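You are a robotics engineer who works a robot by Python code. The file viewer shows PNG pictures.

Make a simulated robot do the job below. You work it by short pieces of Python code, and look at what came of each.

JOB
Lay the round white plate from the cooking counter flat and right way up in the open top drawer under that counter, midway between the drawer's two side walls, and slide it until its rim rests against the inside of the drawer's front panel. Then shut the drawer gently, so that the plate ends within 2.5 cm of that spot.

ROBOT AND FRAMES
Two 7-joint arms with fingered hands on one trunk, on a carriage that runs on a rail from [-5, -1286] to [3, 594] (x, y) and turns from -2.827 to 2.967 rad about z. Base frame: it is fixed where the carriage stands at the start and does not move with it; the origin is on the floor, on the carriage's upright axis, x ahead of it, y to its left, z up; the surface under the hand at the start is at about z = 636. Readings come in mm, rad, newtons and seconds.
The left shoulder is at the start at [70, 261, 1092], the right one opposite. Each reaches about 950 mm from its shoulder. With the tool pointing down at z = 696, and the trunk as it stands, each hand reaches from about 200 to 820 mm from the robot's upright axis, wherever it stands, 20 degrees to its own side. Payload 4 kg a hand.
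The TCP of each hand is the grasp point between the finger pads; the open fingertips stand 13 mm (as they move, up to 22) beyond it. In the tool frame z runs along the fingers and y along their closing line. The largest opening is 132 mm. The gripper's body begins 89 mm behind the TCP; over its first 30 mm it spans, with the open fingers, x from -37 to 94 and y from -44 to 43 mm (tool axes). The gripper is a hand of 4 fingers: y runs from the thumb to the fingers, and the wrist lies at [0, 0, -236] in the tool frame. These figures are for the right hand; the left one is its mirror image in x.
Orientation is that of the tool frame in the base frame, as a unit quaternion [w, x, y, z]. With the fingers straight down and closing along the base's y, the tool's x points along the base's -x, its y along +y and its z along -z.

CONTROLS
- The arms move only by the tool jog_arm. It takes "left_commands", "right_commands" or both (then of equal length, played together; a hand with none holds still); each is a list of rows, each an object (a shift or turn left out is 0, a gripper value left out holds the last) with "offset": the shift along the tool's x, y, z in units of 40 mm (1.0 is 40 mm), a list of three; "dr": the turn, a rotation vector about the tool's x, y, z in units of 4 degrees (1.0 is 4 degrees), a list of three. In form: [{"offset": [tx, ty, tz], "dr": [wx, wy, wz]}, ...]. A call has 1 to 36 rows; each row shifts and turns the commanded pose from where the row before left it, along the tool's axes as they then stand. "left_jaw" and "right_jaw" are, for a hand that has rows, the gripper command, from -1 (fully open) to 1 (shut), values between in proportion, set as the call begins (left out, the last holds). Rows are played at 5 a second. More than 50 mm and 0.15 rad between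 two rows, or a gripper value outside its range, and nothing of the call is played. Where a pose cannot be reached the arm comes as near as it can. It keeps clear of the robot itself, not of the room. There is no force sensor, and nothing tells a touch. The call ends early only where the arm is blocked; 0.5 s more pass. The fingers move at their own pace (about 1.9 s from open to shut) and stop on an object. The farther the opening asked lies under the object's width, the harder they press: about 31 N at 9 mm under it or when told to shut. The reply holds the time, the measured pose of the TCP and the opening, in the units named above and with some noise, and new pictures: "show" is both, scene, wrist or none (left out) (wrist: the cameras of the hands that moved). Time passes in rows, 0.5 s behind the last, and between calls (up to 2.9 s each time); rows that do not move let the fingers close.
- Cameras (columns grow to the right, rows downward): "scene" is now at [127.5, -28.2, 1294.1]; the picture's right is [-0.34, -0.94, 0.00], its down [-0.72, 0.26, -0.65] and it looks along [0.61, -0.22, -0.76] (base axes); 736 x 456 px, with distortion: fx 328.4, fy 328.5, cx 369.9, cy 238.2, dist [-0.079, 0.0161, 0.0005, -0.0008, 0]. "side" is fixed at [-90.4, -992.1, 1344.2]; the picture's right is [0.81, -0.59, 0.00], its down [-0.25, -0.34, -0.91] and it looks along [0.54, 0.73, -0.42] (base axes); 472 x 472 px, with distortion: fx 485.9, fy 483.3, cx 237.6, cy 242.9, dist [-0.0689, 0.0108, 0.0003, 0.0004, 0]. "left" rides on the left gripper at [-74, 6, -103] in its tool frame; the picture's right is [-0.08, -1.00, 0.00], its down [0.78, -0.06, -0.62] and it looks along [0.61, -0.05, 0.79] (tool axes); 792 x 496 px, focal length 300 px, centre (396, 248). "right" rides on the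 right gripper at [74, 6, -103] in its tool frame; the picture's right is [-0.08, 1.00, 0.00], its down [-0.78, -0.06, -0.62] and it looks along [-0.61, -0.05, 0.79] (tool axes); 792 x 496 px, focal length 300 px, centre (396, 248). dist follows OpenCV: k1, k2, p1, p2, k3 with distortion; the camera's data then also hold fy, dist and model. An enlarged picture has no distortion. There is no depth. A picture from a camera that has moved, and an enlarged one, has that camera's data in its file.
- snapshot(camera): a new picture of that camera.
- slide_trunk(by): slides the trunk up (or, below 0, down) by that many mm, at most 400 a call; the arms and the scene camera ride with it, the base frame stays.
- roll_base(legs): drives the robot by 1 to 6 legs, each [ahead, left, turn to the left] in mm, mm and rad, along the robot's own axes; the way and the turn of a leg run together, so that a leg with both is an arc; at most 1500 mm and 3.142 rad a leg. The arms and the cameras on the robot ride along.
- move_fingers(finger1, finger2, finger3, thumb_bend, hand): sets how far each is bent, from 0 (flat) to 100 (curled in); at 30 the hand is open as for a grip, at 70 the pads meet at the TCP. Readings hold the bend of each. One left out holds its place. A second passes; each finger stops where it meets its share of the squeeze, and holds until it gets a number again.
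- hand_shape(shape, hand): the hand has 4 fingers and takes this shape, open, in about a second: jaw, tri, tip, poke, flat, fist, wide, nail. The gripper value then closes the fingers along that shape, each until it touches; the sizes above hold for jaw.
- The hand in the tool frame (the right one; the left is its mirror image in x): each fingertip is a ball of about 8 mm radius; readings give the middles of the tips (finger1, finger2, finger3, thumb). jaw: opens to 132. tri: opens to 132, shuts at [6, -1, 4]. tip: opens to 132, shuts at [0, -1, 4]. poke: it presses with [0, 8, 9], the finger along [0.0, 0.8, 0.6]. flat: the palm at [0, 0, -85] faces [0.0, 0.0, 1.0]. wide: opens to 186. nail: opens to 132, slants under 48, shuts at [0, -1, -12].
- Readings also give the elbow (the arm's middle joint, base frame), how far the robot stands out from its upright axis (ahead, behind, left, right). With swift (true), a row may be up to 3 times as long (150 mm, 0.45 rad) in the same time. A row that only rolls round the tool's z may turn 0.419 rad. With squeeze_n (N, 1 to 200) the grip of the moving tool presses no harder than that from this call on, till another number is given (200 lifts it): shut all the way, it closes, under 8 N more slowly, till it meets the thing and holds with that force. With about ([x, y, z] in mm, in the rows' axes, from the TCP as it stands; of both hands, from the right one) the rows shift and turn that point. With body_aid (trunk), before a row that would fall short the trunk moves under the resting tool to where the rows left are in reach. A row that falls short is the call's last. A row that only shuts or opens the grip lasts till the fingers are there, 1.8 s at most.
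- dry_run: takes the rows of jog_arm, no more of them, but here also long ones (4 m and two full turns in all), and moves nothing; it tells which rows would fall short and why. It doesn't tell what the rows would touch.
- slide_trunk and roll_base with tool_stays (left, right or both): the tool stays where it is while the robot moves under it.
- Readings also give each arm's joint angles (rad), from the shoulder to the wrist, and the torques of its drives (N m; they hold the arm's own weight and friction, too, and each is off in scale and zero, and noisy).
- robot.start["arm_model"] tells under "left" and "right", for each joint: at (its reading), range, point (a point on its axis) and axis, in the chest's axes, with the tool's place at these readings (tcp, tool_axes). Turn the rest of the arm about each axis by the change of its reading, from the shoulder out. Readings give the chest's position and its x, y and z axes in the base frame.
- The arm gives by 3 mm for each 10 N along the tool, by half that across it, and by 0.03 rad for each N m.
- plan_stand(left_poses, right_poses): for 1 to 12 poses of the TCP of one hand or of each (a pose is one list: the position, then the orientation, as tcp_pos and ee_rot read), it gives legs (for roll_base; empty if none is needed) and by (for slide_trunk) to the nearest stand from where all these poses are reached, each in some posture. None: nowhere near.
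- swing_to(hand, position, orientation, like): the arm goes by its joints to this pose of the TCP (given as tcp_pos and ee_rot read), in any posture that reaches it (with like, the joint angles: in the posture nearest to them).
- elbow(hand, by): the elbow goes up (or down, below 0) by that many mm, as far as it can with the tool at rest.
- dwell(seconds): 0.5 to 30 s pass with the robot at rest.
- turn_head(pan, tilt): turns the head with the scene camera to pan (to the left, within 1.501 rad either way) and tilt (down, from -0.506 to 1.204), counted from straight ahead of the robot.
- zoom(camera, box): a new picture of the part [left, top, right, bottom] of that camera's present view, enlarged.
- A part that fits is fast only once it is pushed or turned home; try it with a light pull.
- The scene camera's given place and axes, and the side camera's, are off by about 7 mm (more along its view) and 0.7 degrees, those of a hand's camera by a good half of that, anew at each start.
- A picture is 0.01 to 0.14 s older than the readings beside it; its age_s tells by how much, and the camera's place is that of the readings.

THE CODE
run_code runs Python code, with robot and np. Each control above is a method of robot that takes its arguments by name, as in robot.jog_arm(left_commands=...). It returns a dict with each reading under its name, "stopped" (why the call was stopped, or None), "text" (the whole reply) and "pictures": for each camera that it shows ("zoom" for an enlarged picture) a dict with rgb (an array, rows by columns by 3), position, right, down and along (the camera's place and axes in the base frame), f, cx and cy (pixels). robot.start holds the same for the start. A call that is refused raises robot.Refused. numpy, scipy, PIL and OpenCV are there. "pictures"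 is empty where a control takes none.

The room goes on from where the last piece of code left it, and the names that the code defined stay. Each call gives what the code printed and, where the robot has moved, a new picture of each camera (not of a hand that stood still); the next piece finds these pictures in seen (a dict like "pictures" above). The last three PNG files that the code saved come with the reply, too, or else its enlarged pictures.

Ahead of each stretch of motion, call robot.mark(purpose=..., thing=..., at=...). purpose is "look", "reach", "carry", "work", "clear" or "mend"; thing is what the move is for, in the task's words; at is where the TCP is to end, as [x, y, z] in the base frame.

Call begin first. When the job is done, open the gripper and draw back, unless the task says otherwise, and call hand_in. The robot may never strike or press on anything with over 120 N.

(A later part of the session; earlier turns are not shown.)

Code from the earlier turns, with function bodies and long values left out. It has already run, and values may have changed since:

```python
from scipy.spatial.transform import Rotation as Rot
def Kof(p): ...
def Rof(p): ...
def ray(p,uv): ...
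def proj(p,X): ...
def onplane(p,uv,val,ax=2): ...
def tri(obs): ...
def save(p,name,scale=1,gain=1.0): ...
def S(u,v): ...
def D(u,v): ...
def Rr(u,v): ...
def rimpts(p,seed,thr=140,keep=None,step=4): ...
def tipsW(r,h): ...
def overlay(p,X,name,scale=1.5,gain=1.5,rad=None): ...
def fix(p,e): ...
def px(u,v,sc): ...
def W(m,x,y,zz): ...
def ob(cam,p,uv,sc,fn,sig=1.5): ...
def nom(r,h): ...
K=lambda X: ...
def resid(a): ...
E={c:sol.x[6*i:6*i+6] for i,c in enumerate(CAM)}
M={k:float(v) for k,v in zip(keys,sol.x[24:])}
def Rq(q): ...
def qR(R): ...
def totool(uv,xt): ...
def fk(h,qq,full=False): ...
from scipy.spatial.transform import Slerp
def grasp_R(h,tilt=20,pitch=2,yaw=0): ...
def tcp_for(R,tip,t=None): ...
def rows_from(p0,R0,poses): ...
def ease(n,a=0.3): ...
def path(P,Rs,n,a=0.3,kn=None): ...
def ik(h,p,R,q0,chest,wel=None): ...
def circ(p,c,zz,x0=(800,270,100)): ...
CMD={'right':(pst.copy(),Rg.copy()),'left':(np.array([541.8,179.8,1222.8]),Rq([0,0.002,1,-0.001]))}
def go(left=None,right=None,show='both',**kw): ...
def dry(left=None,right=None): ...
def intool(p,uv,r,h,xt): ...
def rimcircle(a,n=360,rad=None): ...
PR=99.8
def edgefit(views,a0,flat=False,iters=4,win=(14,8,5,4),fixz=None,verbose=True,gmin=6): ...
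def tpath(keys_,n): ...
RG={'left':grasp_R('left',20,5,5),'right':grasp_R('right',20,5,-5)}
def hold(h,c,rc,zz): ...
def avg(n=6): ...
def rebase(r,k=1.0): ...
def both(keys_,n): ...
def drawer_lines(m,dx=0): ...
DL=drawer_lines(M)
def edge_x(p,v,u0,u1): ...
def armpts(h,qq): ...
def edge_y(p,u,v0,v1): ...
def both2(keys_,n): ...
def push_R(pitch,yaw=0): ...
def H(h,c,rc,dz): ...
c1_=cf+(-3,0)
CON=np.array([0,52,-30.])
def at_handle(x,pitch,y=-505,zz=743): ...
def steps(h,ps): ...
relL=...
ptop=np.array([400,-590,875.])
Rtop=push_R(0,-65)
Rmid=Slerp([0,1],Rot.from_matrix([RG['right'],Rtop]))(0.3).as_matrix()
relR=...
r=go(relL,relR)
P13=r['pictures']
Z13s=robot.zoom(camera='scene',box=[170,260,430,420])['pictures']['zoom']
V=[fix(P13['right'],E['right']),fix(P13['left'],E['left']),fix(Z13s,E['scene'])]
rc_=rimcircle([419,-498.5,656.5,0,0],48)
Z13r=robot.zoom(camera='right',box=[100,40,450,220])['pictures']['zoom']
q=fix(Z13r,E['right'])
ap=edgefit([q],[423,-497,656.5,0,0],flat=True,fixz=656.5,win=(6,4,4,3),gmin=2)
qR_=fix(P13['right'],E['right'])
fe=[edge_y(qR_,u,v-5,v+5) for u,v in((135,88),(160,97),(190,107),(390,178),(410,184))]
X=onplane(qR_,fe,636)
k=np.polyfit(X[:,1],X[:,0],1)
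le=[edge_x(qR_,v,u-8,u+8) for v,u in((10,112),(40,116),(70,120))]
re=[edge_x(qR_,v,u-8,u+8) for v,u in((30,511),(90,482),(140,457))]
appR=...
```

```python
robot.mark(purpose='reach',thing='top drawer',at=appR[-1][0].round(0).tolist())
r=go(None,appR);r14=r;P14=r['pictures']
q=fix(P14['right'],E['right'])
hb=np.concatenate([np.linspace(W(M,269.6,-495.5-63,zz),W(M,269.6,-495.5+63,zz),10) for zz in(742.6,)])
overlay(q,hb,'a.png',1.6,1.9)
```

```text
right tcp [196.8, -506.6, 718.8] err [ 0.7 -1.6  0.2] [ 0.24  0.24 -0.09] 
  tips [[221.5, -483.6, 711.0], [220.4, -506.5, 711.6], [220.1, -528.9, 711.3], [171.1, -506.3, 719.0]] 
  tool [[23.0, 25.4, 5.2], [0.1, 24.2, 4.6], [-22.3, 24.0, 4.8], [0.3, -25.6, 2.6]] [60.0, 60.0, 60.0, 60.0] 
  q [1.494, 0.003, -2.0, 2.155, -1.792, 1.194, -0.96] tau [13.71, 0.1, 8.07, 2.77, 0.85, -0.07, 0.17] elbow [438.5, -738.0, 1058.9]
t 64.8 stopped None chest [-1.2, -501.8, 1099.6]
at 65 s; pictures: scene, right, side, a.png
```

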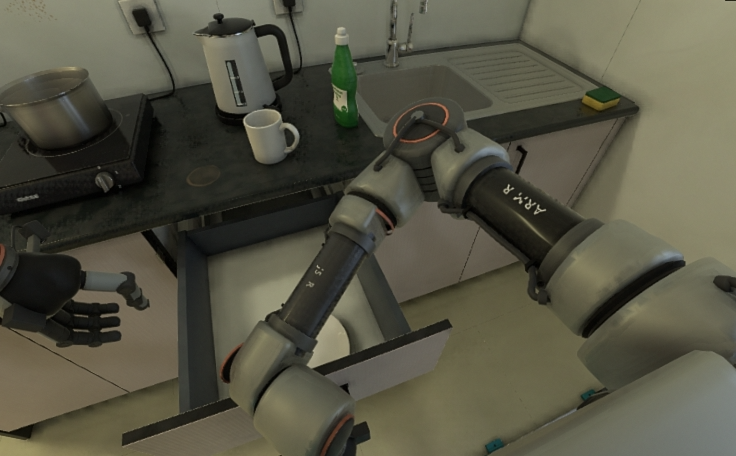

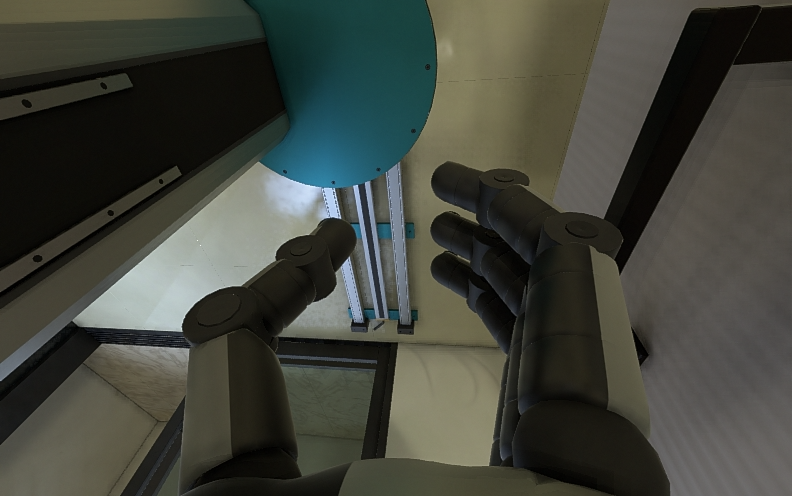

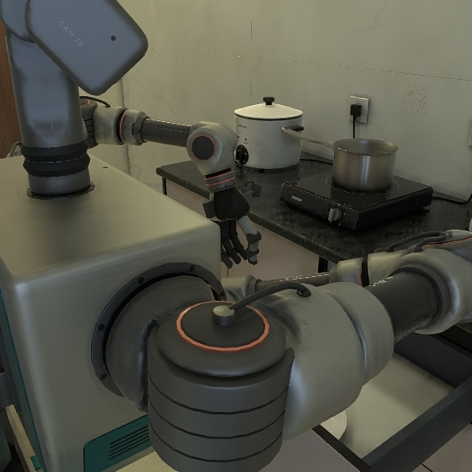

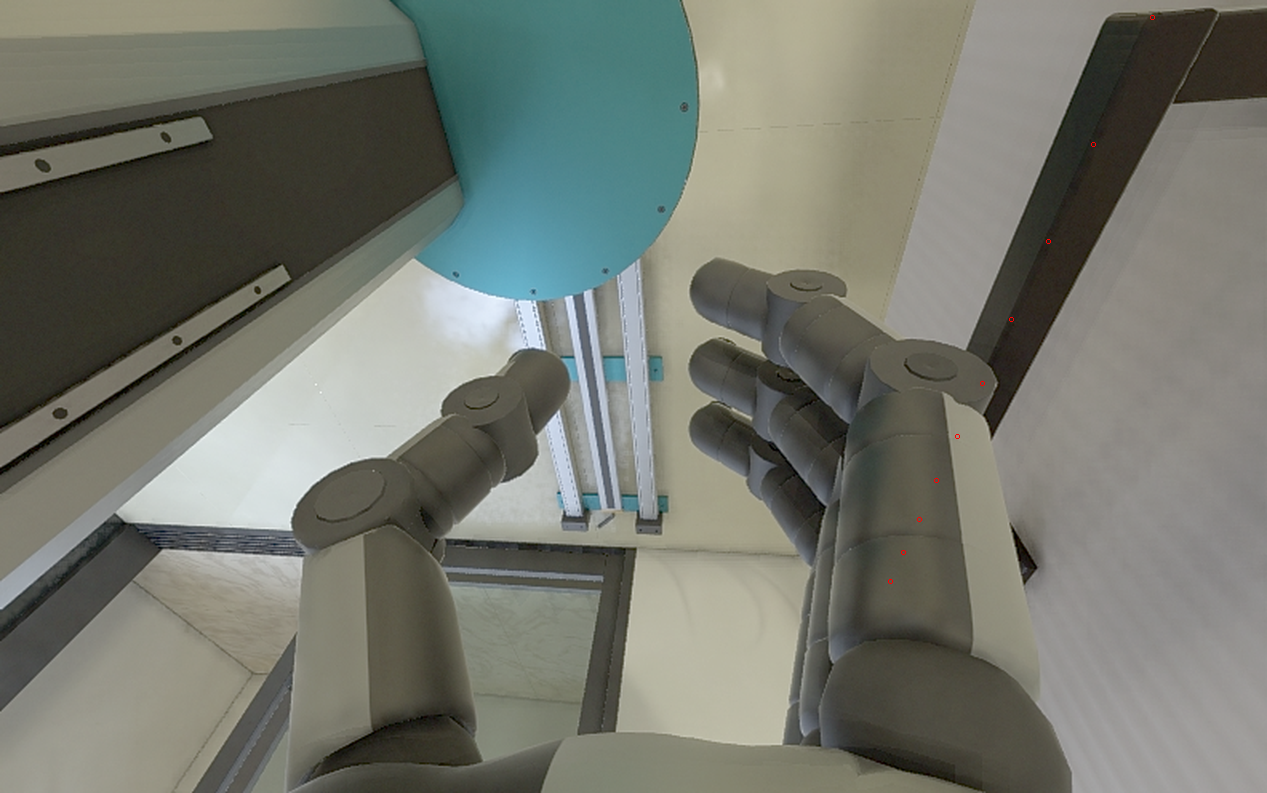

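```python
AH=lambda x,p: at_handle(x,p,y=-503,zz=739)
ps=tpath([(0,*CMD['right']),(3,*AH(264,-4)),(6,*AH(290,0)),(12,*AH(400,10)),(19,*AH(560,16)),(25,*AH(640,16))],25)
print(steps('right',ps),[round((p+R@CON)[0]) for p,R in ps])
t=robot.dry_run(right_commands=rows_from(*CMD['right'],ps))['text'];print(t)
if 'every row is in reach' in t:
    robot.mark(purpose='work',thing='top drawer',at=at_handle(692,16,-503,739)[0].round(0).tolist())
    r=go(None,ps);r15=r;P15=r['pictures']
    Z15s=robot.zoom(camera='scene',box=[130,140,430,330])['pictures']['zoom']
    save(Z15s,'a.png',1.6,1.9);save(P15['right'],'b.png',1.6,1.9)
```

```text
(np.float64(25.7), np.float64(0.032)) [253, 258, 264, 271, 280, 290, 303, 320, 338, 358, 379, 400, 422, 446, 471, 495, 519, 541, 560, 578, 596, 613, 627, 636, 640]
every row is in reach
right fingertips at the last pose, as now bent (base frame): [[623.0, -481.0, 698.0], [622.0, -504.0, 698.0], [622.0, -527.0, 698.0], [573.0, -504.0, 686.0]]
right tcp [596.2, -502.4, 696.4] err [-2.1  0.6  0.6] [-0.12 -0.1  -0.34] 
  tips [[620.9, -479.6, 698.0], [621.5, -502.7, 698.4], [621.5, -525.6, 698.9], [572.3, -502.0, 686.8]] 
  tool [[22.9, 24.1, 5.2], [-0.2, 24.9, 5.1], [-23.1, 25.1, 4.7], [0.3, -25.6, 2.6]] [60.0, 60.0, 60.0, 60.0] 
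  q [1.548, 0.12, -2.021, 1.293, -1.763, 1.035, -1.847] tau [21.11, 0.22, 9.05, -2.11, 0.12, -0.39, 0.04] elbow [441.3, -783.2, 1080.1]
t 70.3 stopped None chest [-1.3, -501.8, 1099.6]
at 70 s; pictures: scene, right, side, a.png, b.png
```

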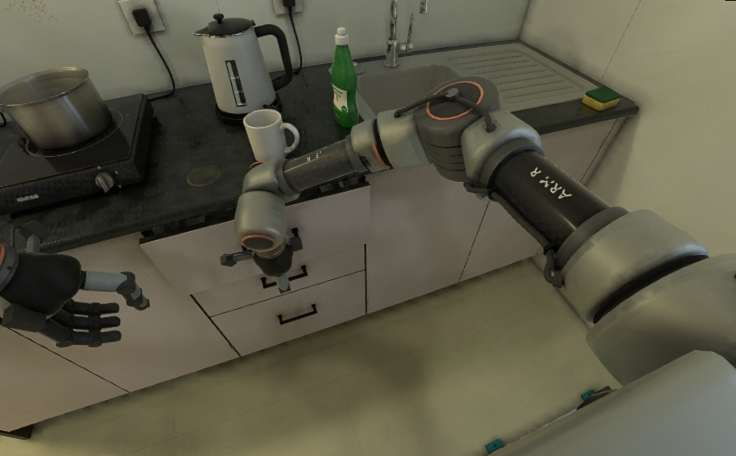

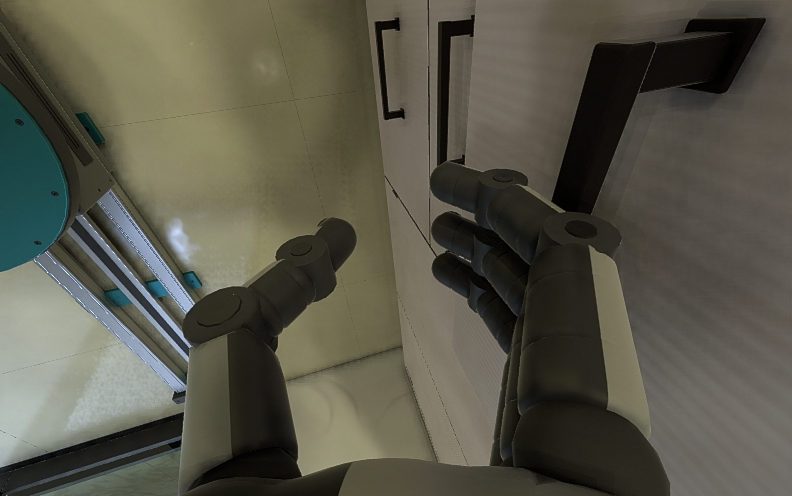

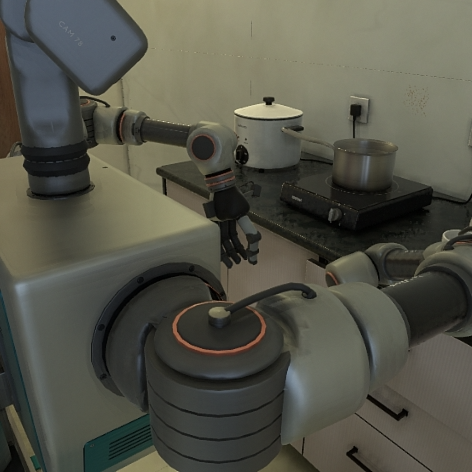

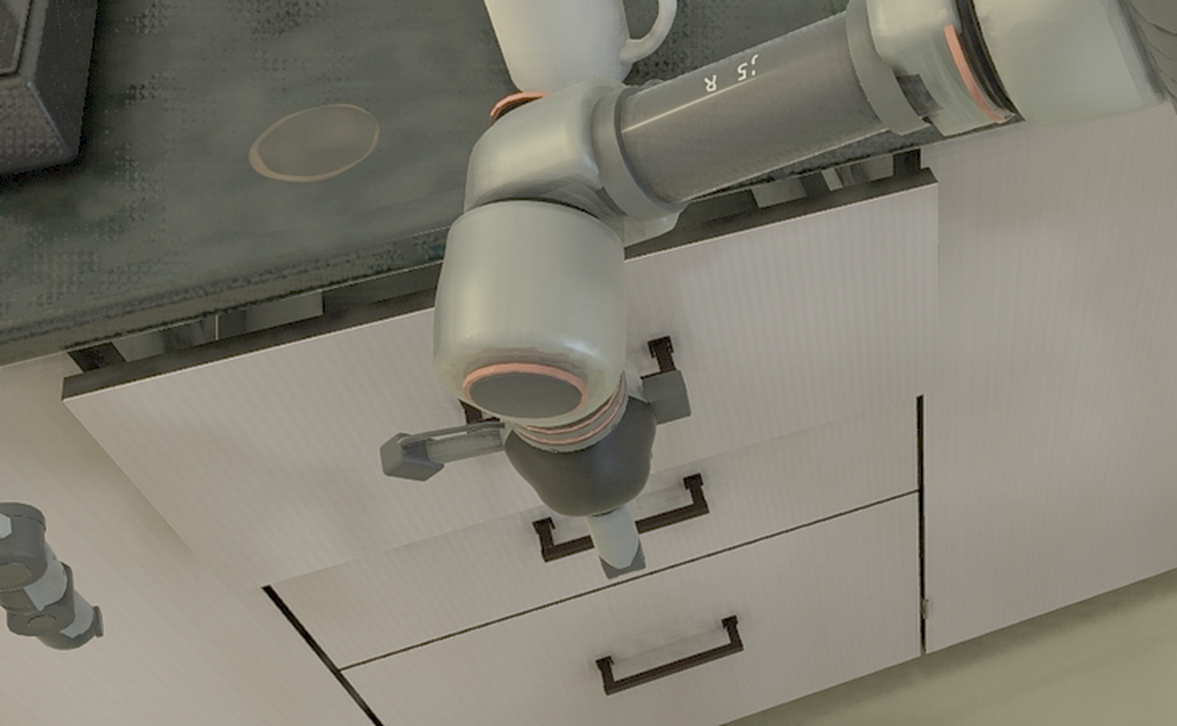

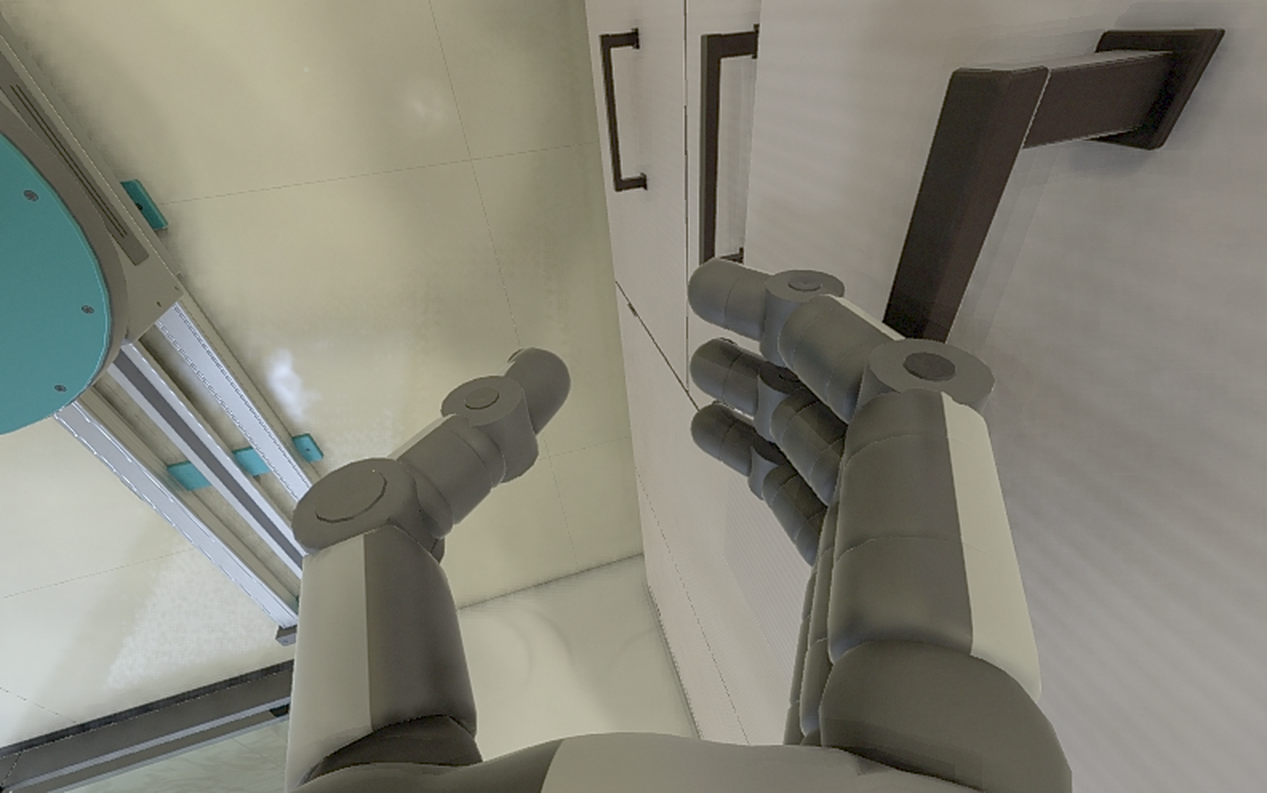

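```python
qs=fix(Z15s,E['scene']);qr=fix(P15['right'],E['right'])
print('panel top outer corners',onplane(qs,[px(63,400,1.6),px(938,183,1.6)],813.4).round(1))
print('2nd handle left end top-front',tri([(qs,px(544,553,1.6)),(qr,px(708,34,1.6))]))
print('3rd handle left end',tri([(qs,px(606,688,1.6)),(qr,px(604,34,1.6))]),'right end',tri([(qs,px(742,642,1.6)),(qr,px(617,184,1.6))]))
print('own handle left top-front',onplane(qr,px(1003,70,1.6),742.6))
print('gap corners (z=613)',onplane(qs,[px(270,586,1.6),px(917,397,1.6)],612).round(1))
```

```text
panel top outer corners [[ 675.4 -249.1  813.4]
 [ 673.2 -744.7  813.4]]
2nd handle left end top-front (array([ 693.709, -433.556,  529.338]), array([1.5, 1.5]))
3rd handle left end (array([ 696.414, -433.108,  300.637]), array([1.6, 1.6])) right end (array([ 698.638, -557.843,  293.4  ]), array([4.1, 4.1]))
own handle left top-front [ 641.31  -432.417  742.6  ]
gap corners (z=613) [[ 673.9 -272.5  612. ]
 [ 672.3 -728.   612. ]]
at 70 s; pictures: none, as the robot has not moved
```

```python
ps=tpath([(0,*CMD['right']),(5,*AH(675,16)),(11,*AH(696,16))],11)
print([round((p+R@CON)[0]) for p,R in ps])
robot.mark(purpose='work',thing='top drawer',at=ps[-1][0].round(0).tolist())
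r=go(None,ps);r16=r;P16=r['pictures']
Z16s=robot.zoom(camera='scene',box=[130,140,430,330])['pictures']['zoom']
Z16d=robot.zoom(camera='side',box=[290,230,472,430])['pictures']['zoom']
save(Z16s,'a.png',1.6,1.9);save(P16['right'],'b.png',1.6,1.9);save(Z16d,'c.png',2,1.8)
```

```text
[643, 650, 659, 668, 675, 680, 685, 689, 693, 695, 696]
right tcp [648.9, -503.0, 695.5] err [-5.4  0.  -0.3] [-0.13 -0.75 -0.26] 
  tips [[671.6, -480.2, 696.9], [671.8, -503.9, 697.6], [670.6, -525.8, 697.4], [625.1, -502.6, 685.6]] 
  tool [[22.9, 22.1, 5.1], [-0.8, 22.5, 4.6], [-22.7, 21.4, 4.5], [0.3, -25.6, 2.6]] [62.0, 61.0, 61.0, 60.0] 
  q [1.506, 0.082, -1.988, 1.079, -1.707, 1.023, -2.033] tau [27.7, 3.39, 9.55, -6.67, -1.58, -1.72, 0.08] elbow [440.2, -766.1, 1062.0]
t 73.0 stopped None chest [-2.9, -500.5, 1100.5]
at 73 s; pictures: scene, right, side, a.png, b.png, c.png
```

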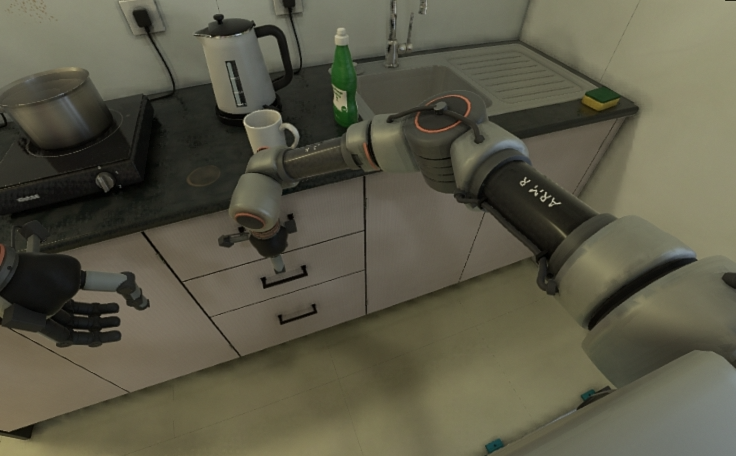

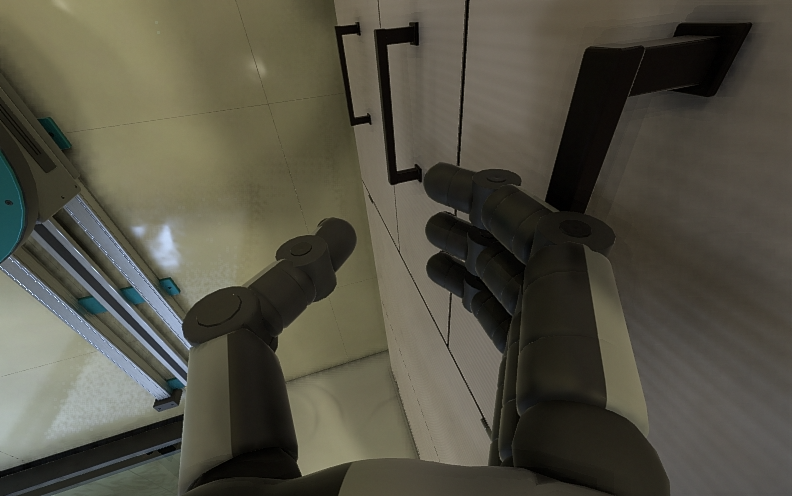

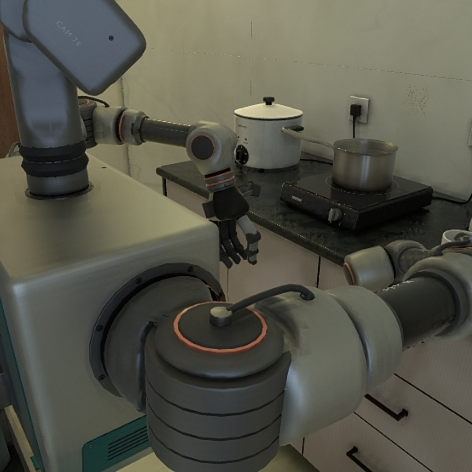

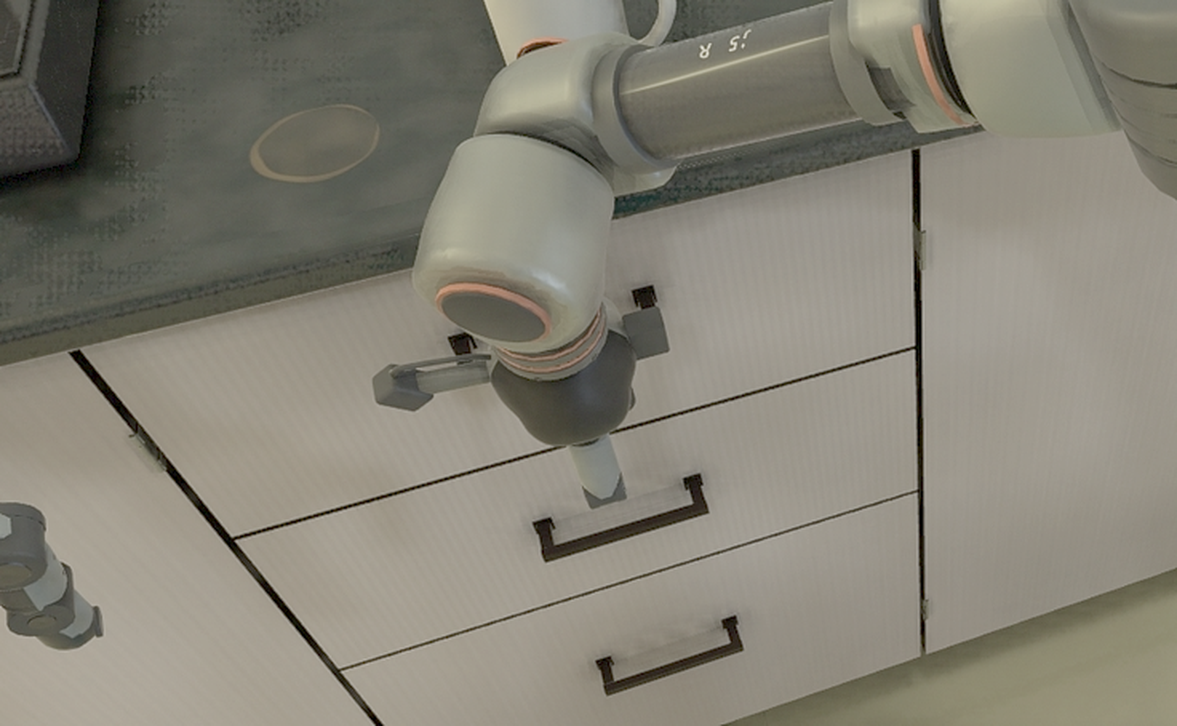

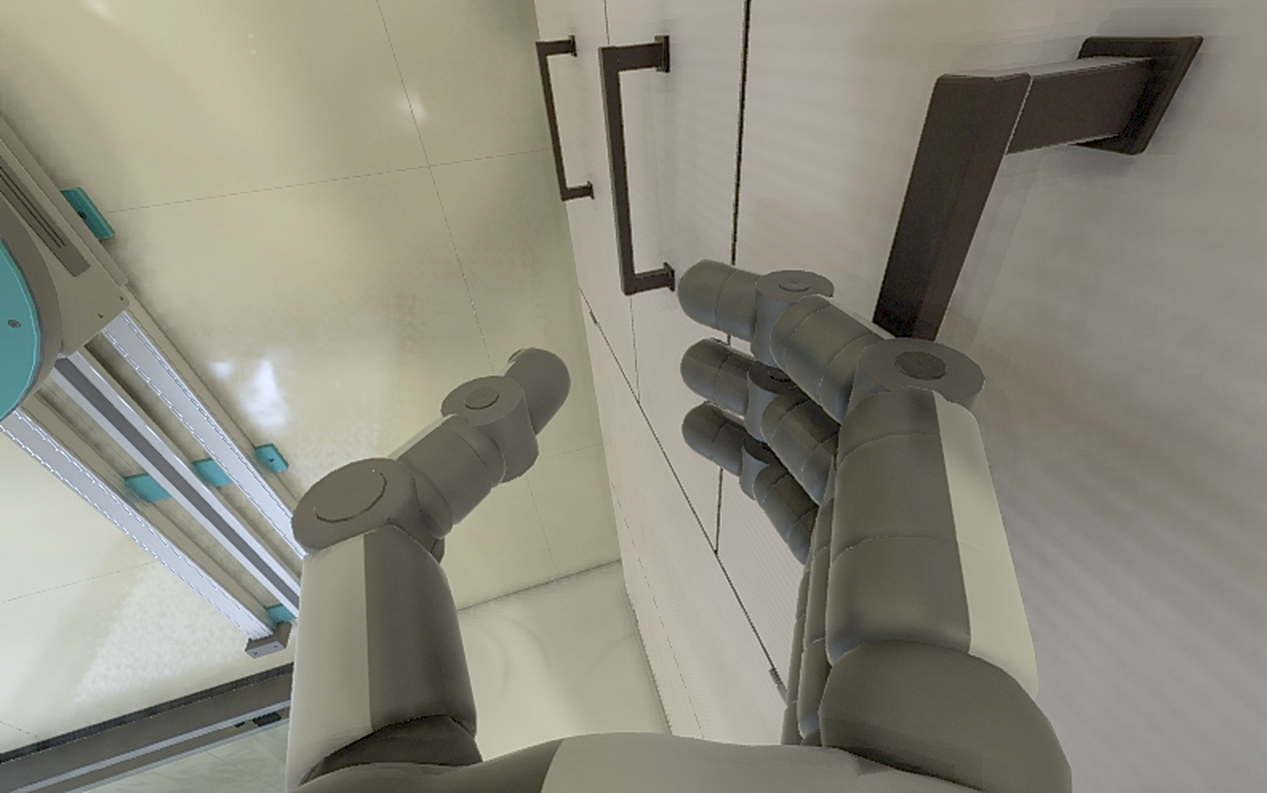

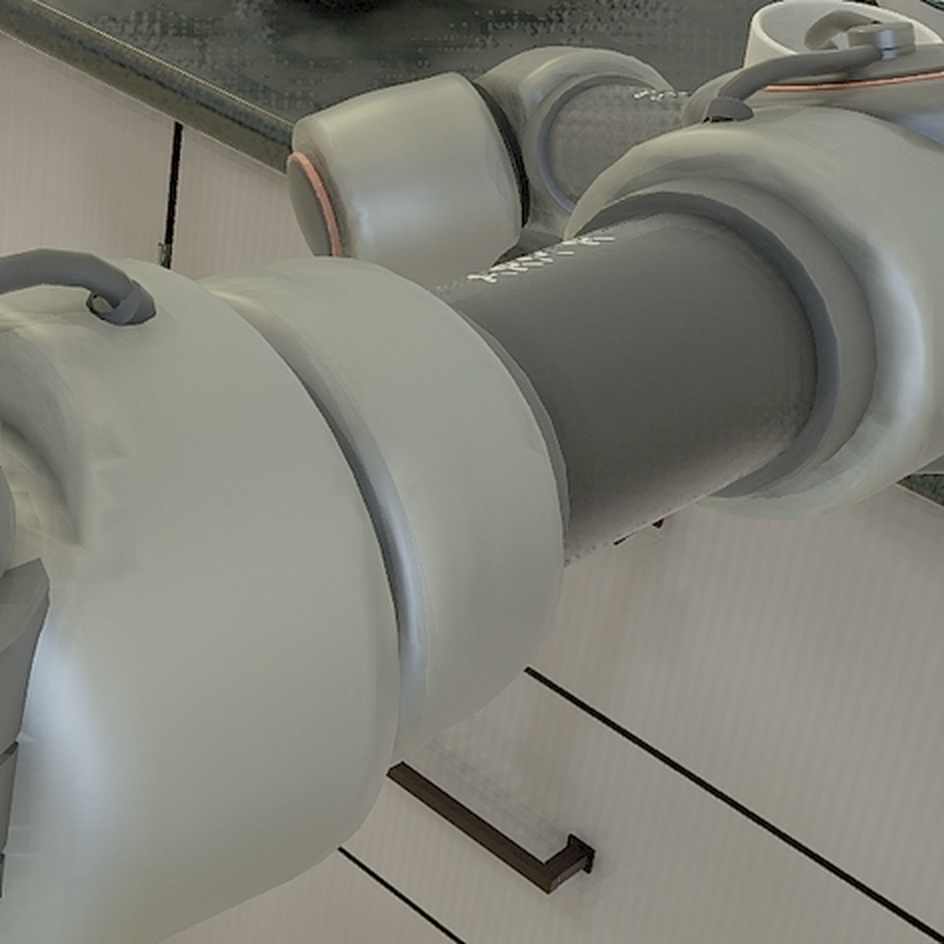

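```python
p0,R0=CMD['right']
ps=[(p0+np.array([-1,-0.25,0.3])*d,R0) for d in(16,40,68,96,122,143,158,166,170)]
robot.mark(purpose='clear',thing='top drawer',at=ps[-1][0].round(0).tolist())
r=go([CMD['left']]*len(ps),ps,left_jaw=-1,right_jaw=-1)
Zfin=robot.zoom(camera='scene',box=[130,140,430,330])['pictures']['zoom']
save(Zfin,'a.png',1.6,1.7)
Zfd=robot.zoom(camera='side',box=[150,80,472,300])['pictures']['zoom']
save(Zfd,'b.png',2,1.4)
```

```text
left tcp [449.9, -291.6, 901.7] err [-0.3  1.  -0.6] [ 0.18  0.06 -0.04] 
  tips [[469.8, -221.5, 874.0], [446.5, -223.6, 870.0], [423.9, -225.0, 868.6], [454.9, -363.7, 924.4]] 
  tool [[-23.4, 74.2, 5.0], [0.3, 74.8, 6.8], [23.0, 75.1, 6.1], [-0.7, -75.7, 3.1]] [30.0, 29.0, 29.0, 30.0] 
  q [1.819, 1.098, -1.819, 2.073, -1.375, 1.154, -0.567] tau [15.16, -4.92, 7.99, -1.04, 0.83, -0.22, 0.27] elbow [265.4, 77.3, 1140.6]
right tcp [482.9, -545.2, 747.4] err [-1.4  0.3  0.6] [-0.12 -0.26 -0.34] 
  tips [[556.2, -522.4, 763.4], [555.2, -545.8, 763.1], [554.9, -569.3, 762.6], [410.5, -545.0, 722.2]] 
  tool [[23.2, 74.7, 5.1], [-0.2, 73.8, 5.2], [-23.7, 73.5, 5.7], [-0.2, -76.6, 3.9]] [30.0, 30.0, 30.0, 30.0] 
  q [1.731, 0.253, -2.065, 1.824, -1.841, 1.103, -1.478] tau [18.39, 0.79, 9.16, -1.1, 0.49, 0.06, 0.07] elbow [431.4, -831.5, 1142.7]
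t 75.1 stopped None chest [-1.9, -501.7, 1097.6]
at 75 s; pictures: scene, right, left, side, a.png, b.png
```

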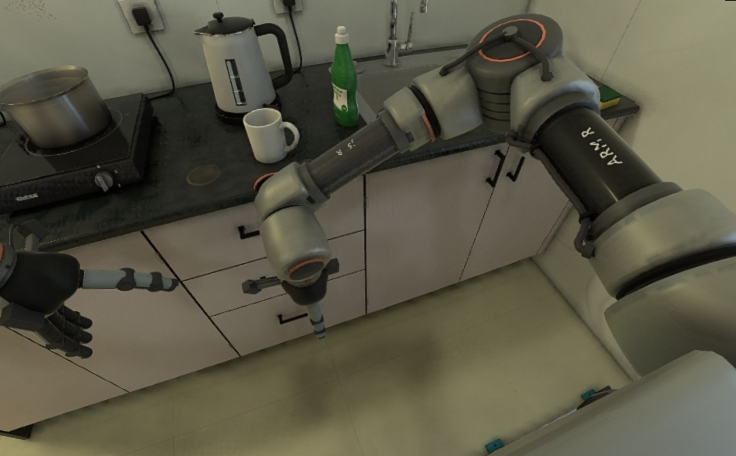

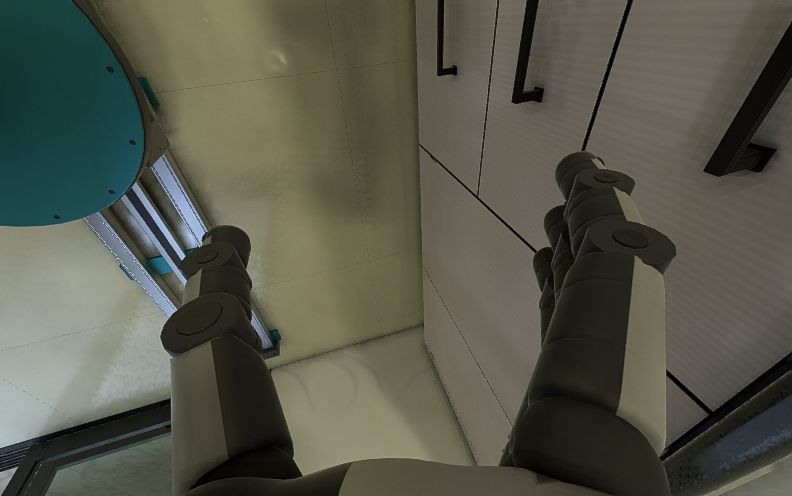

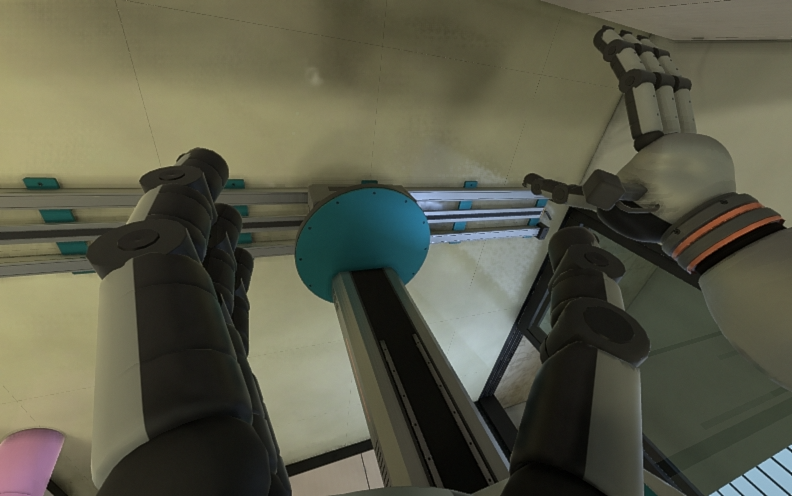

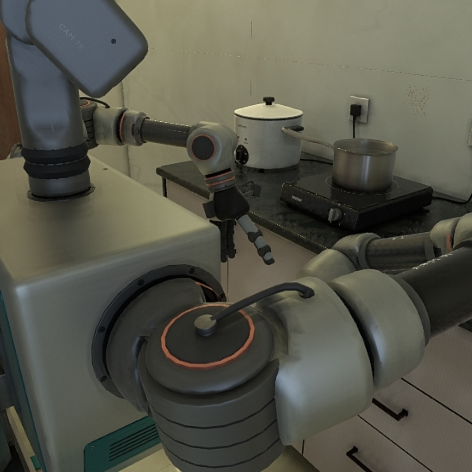

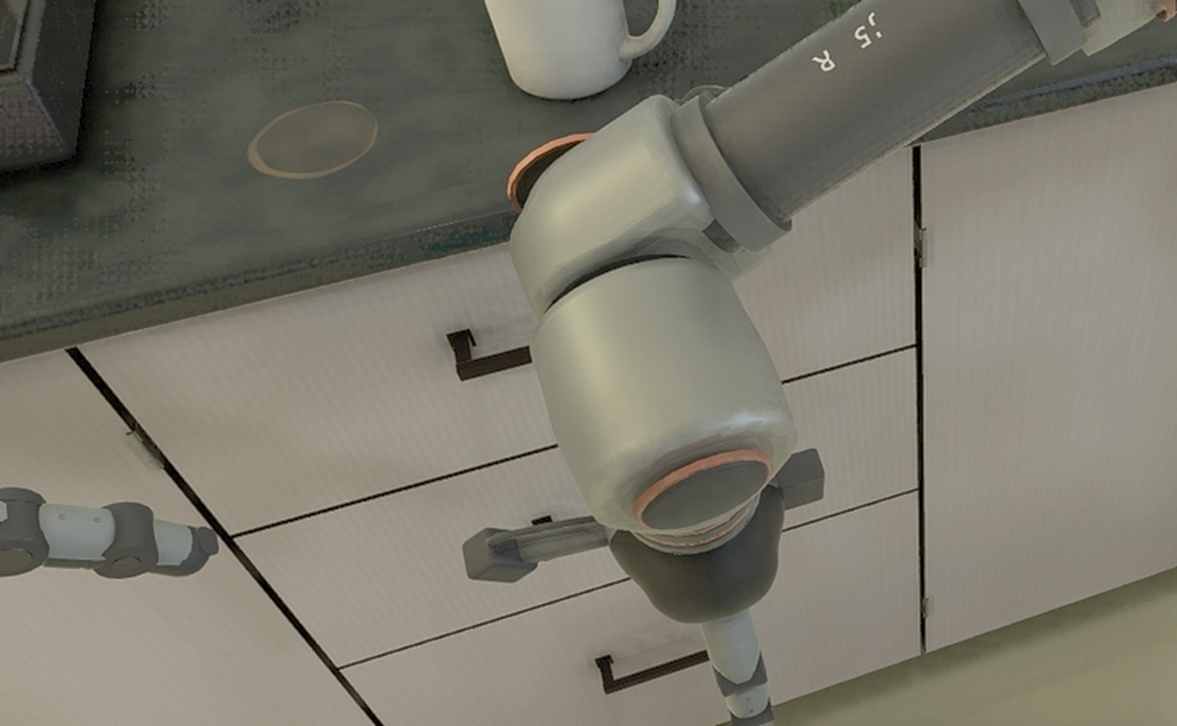

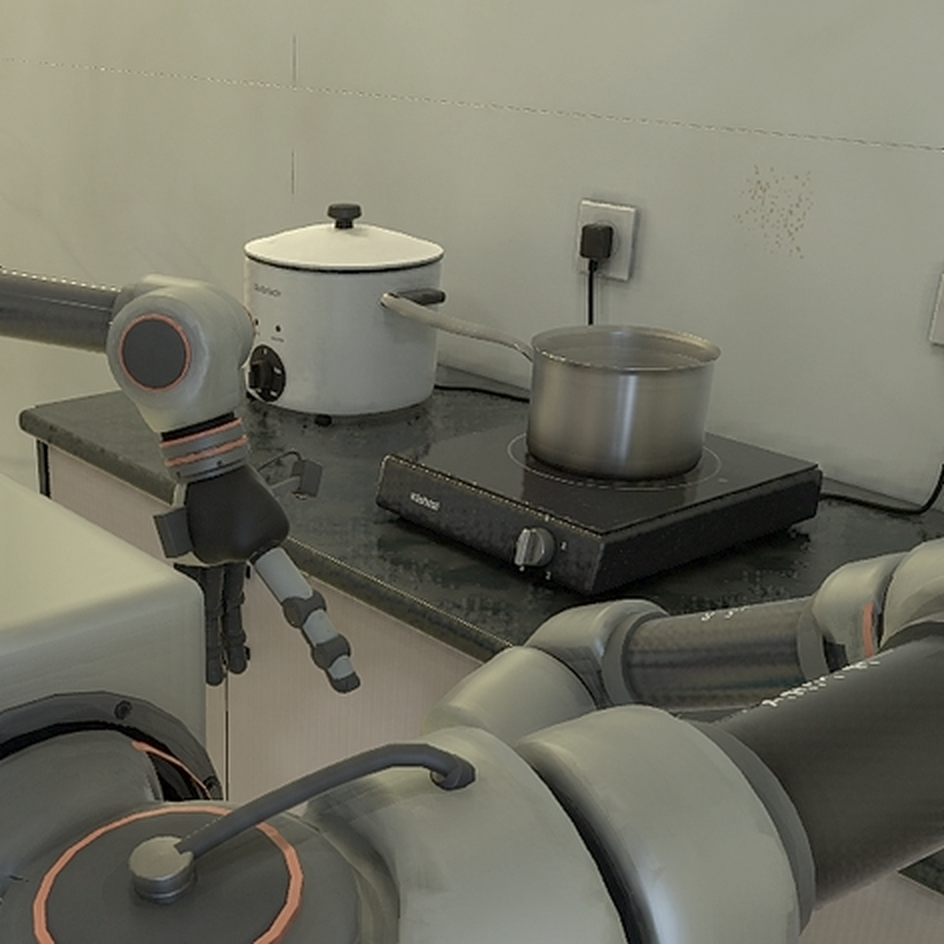

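Request:
hand_in()

```text
Handed in.
```

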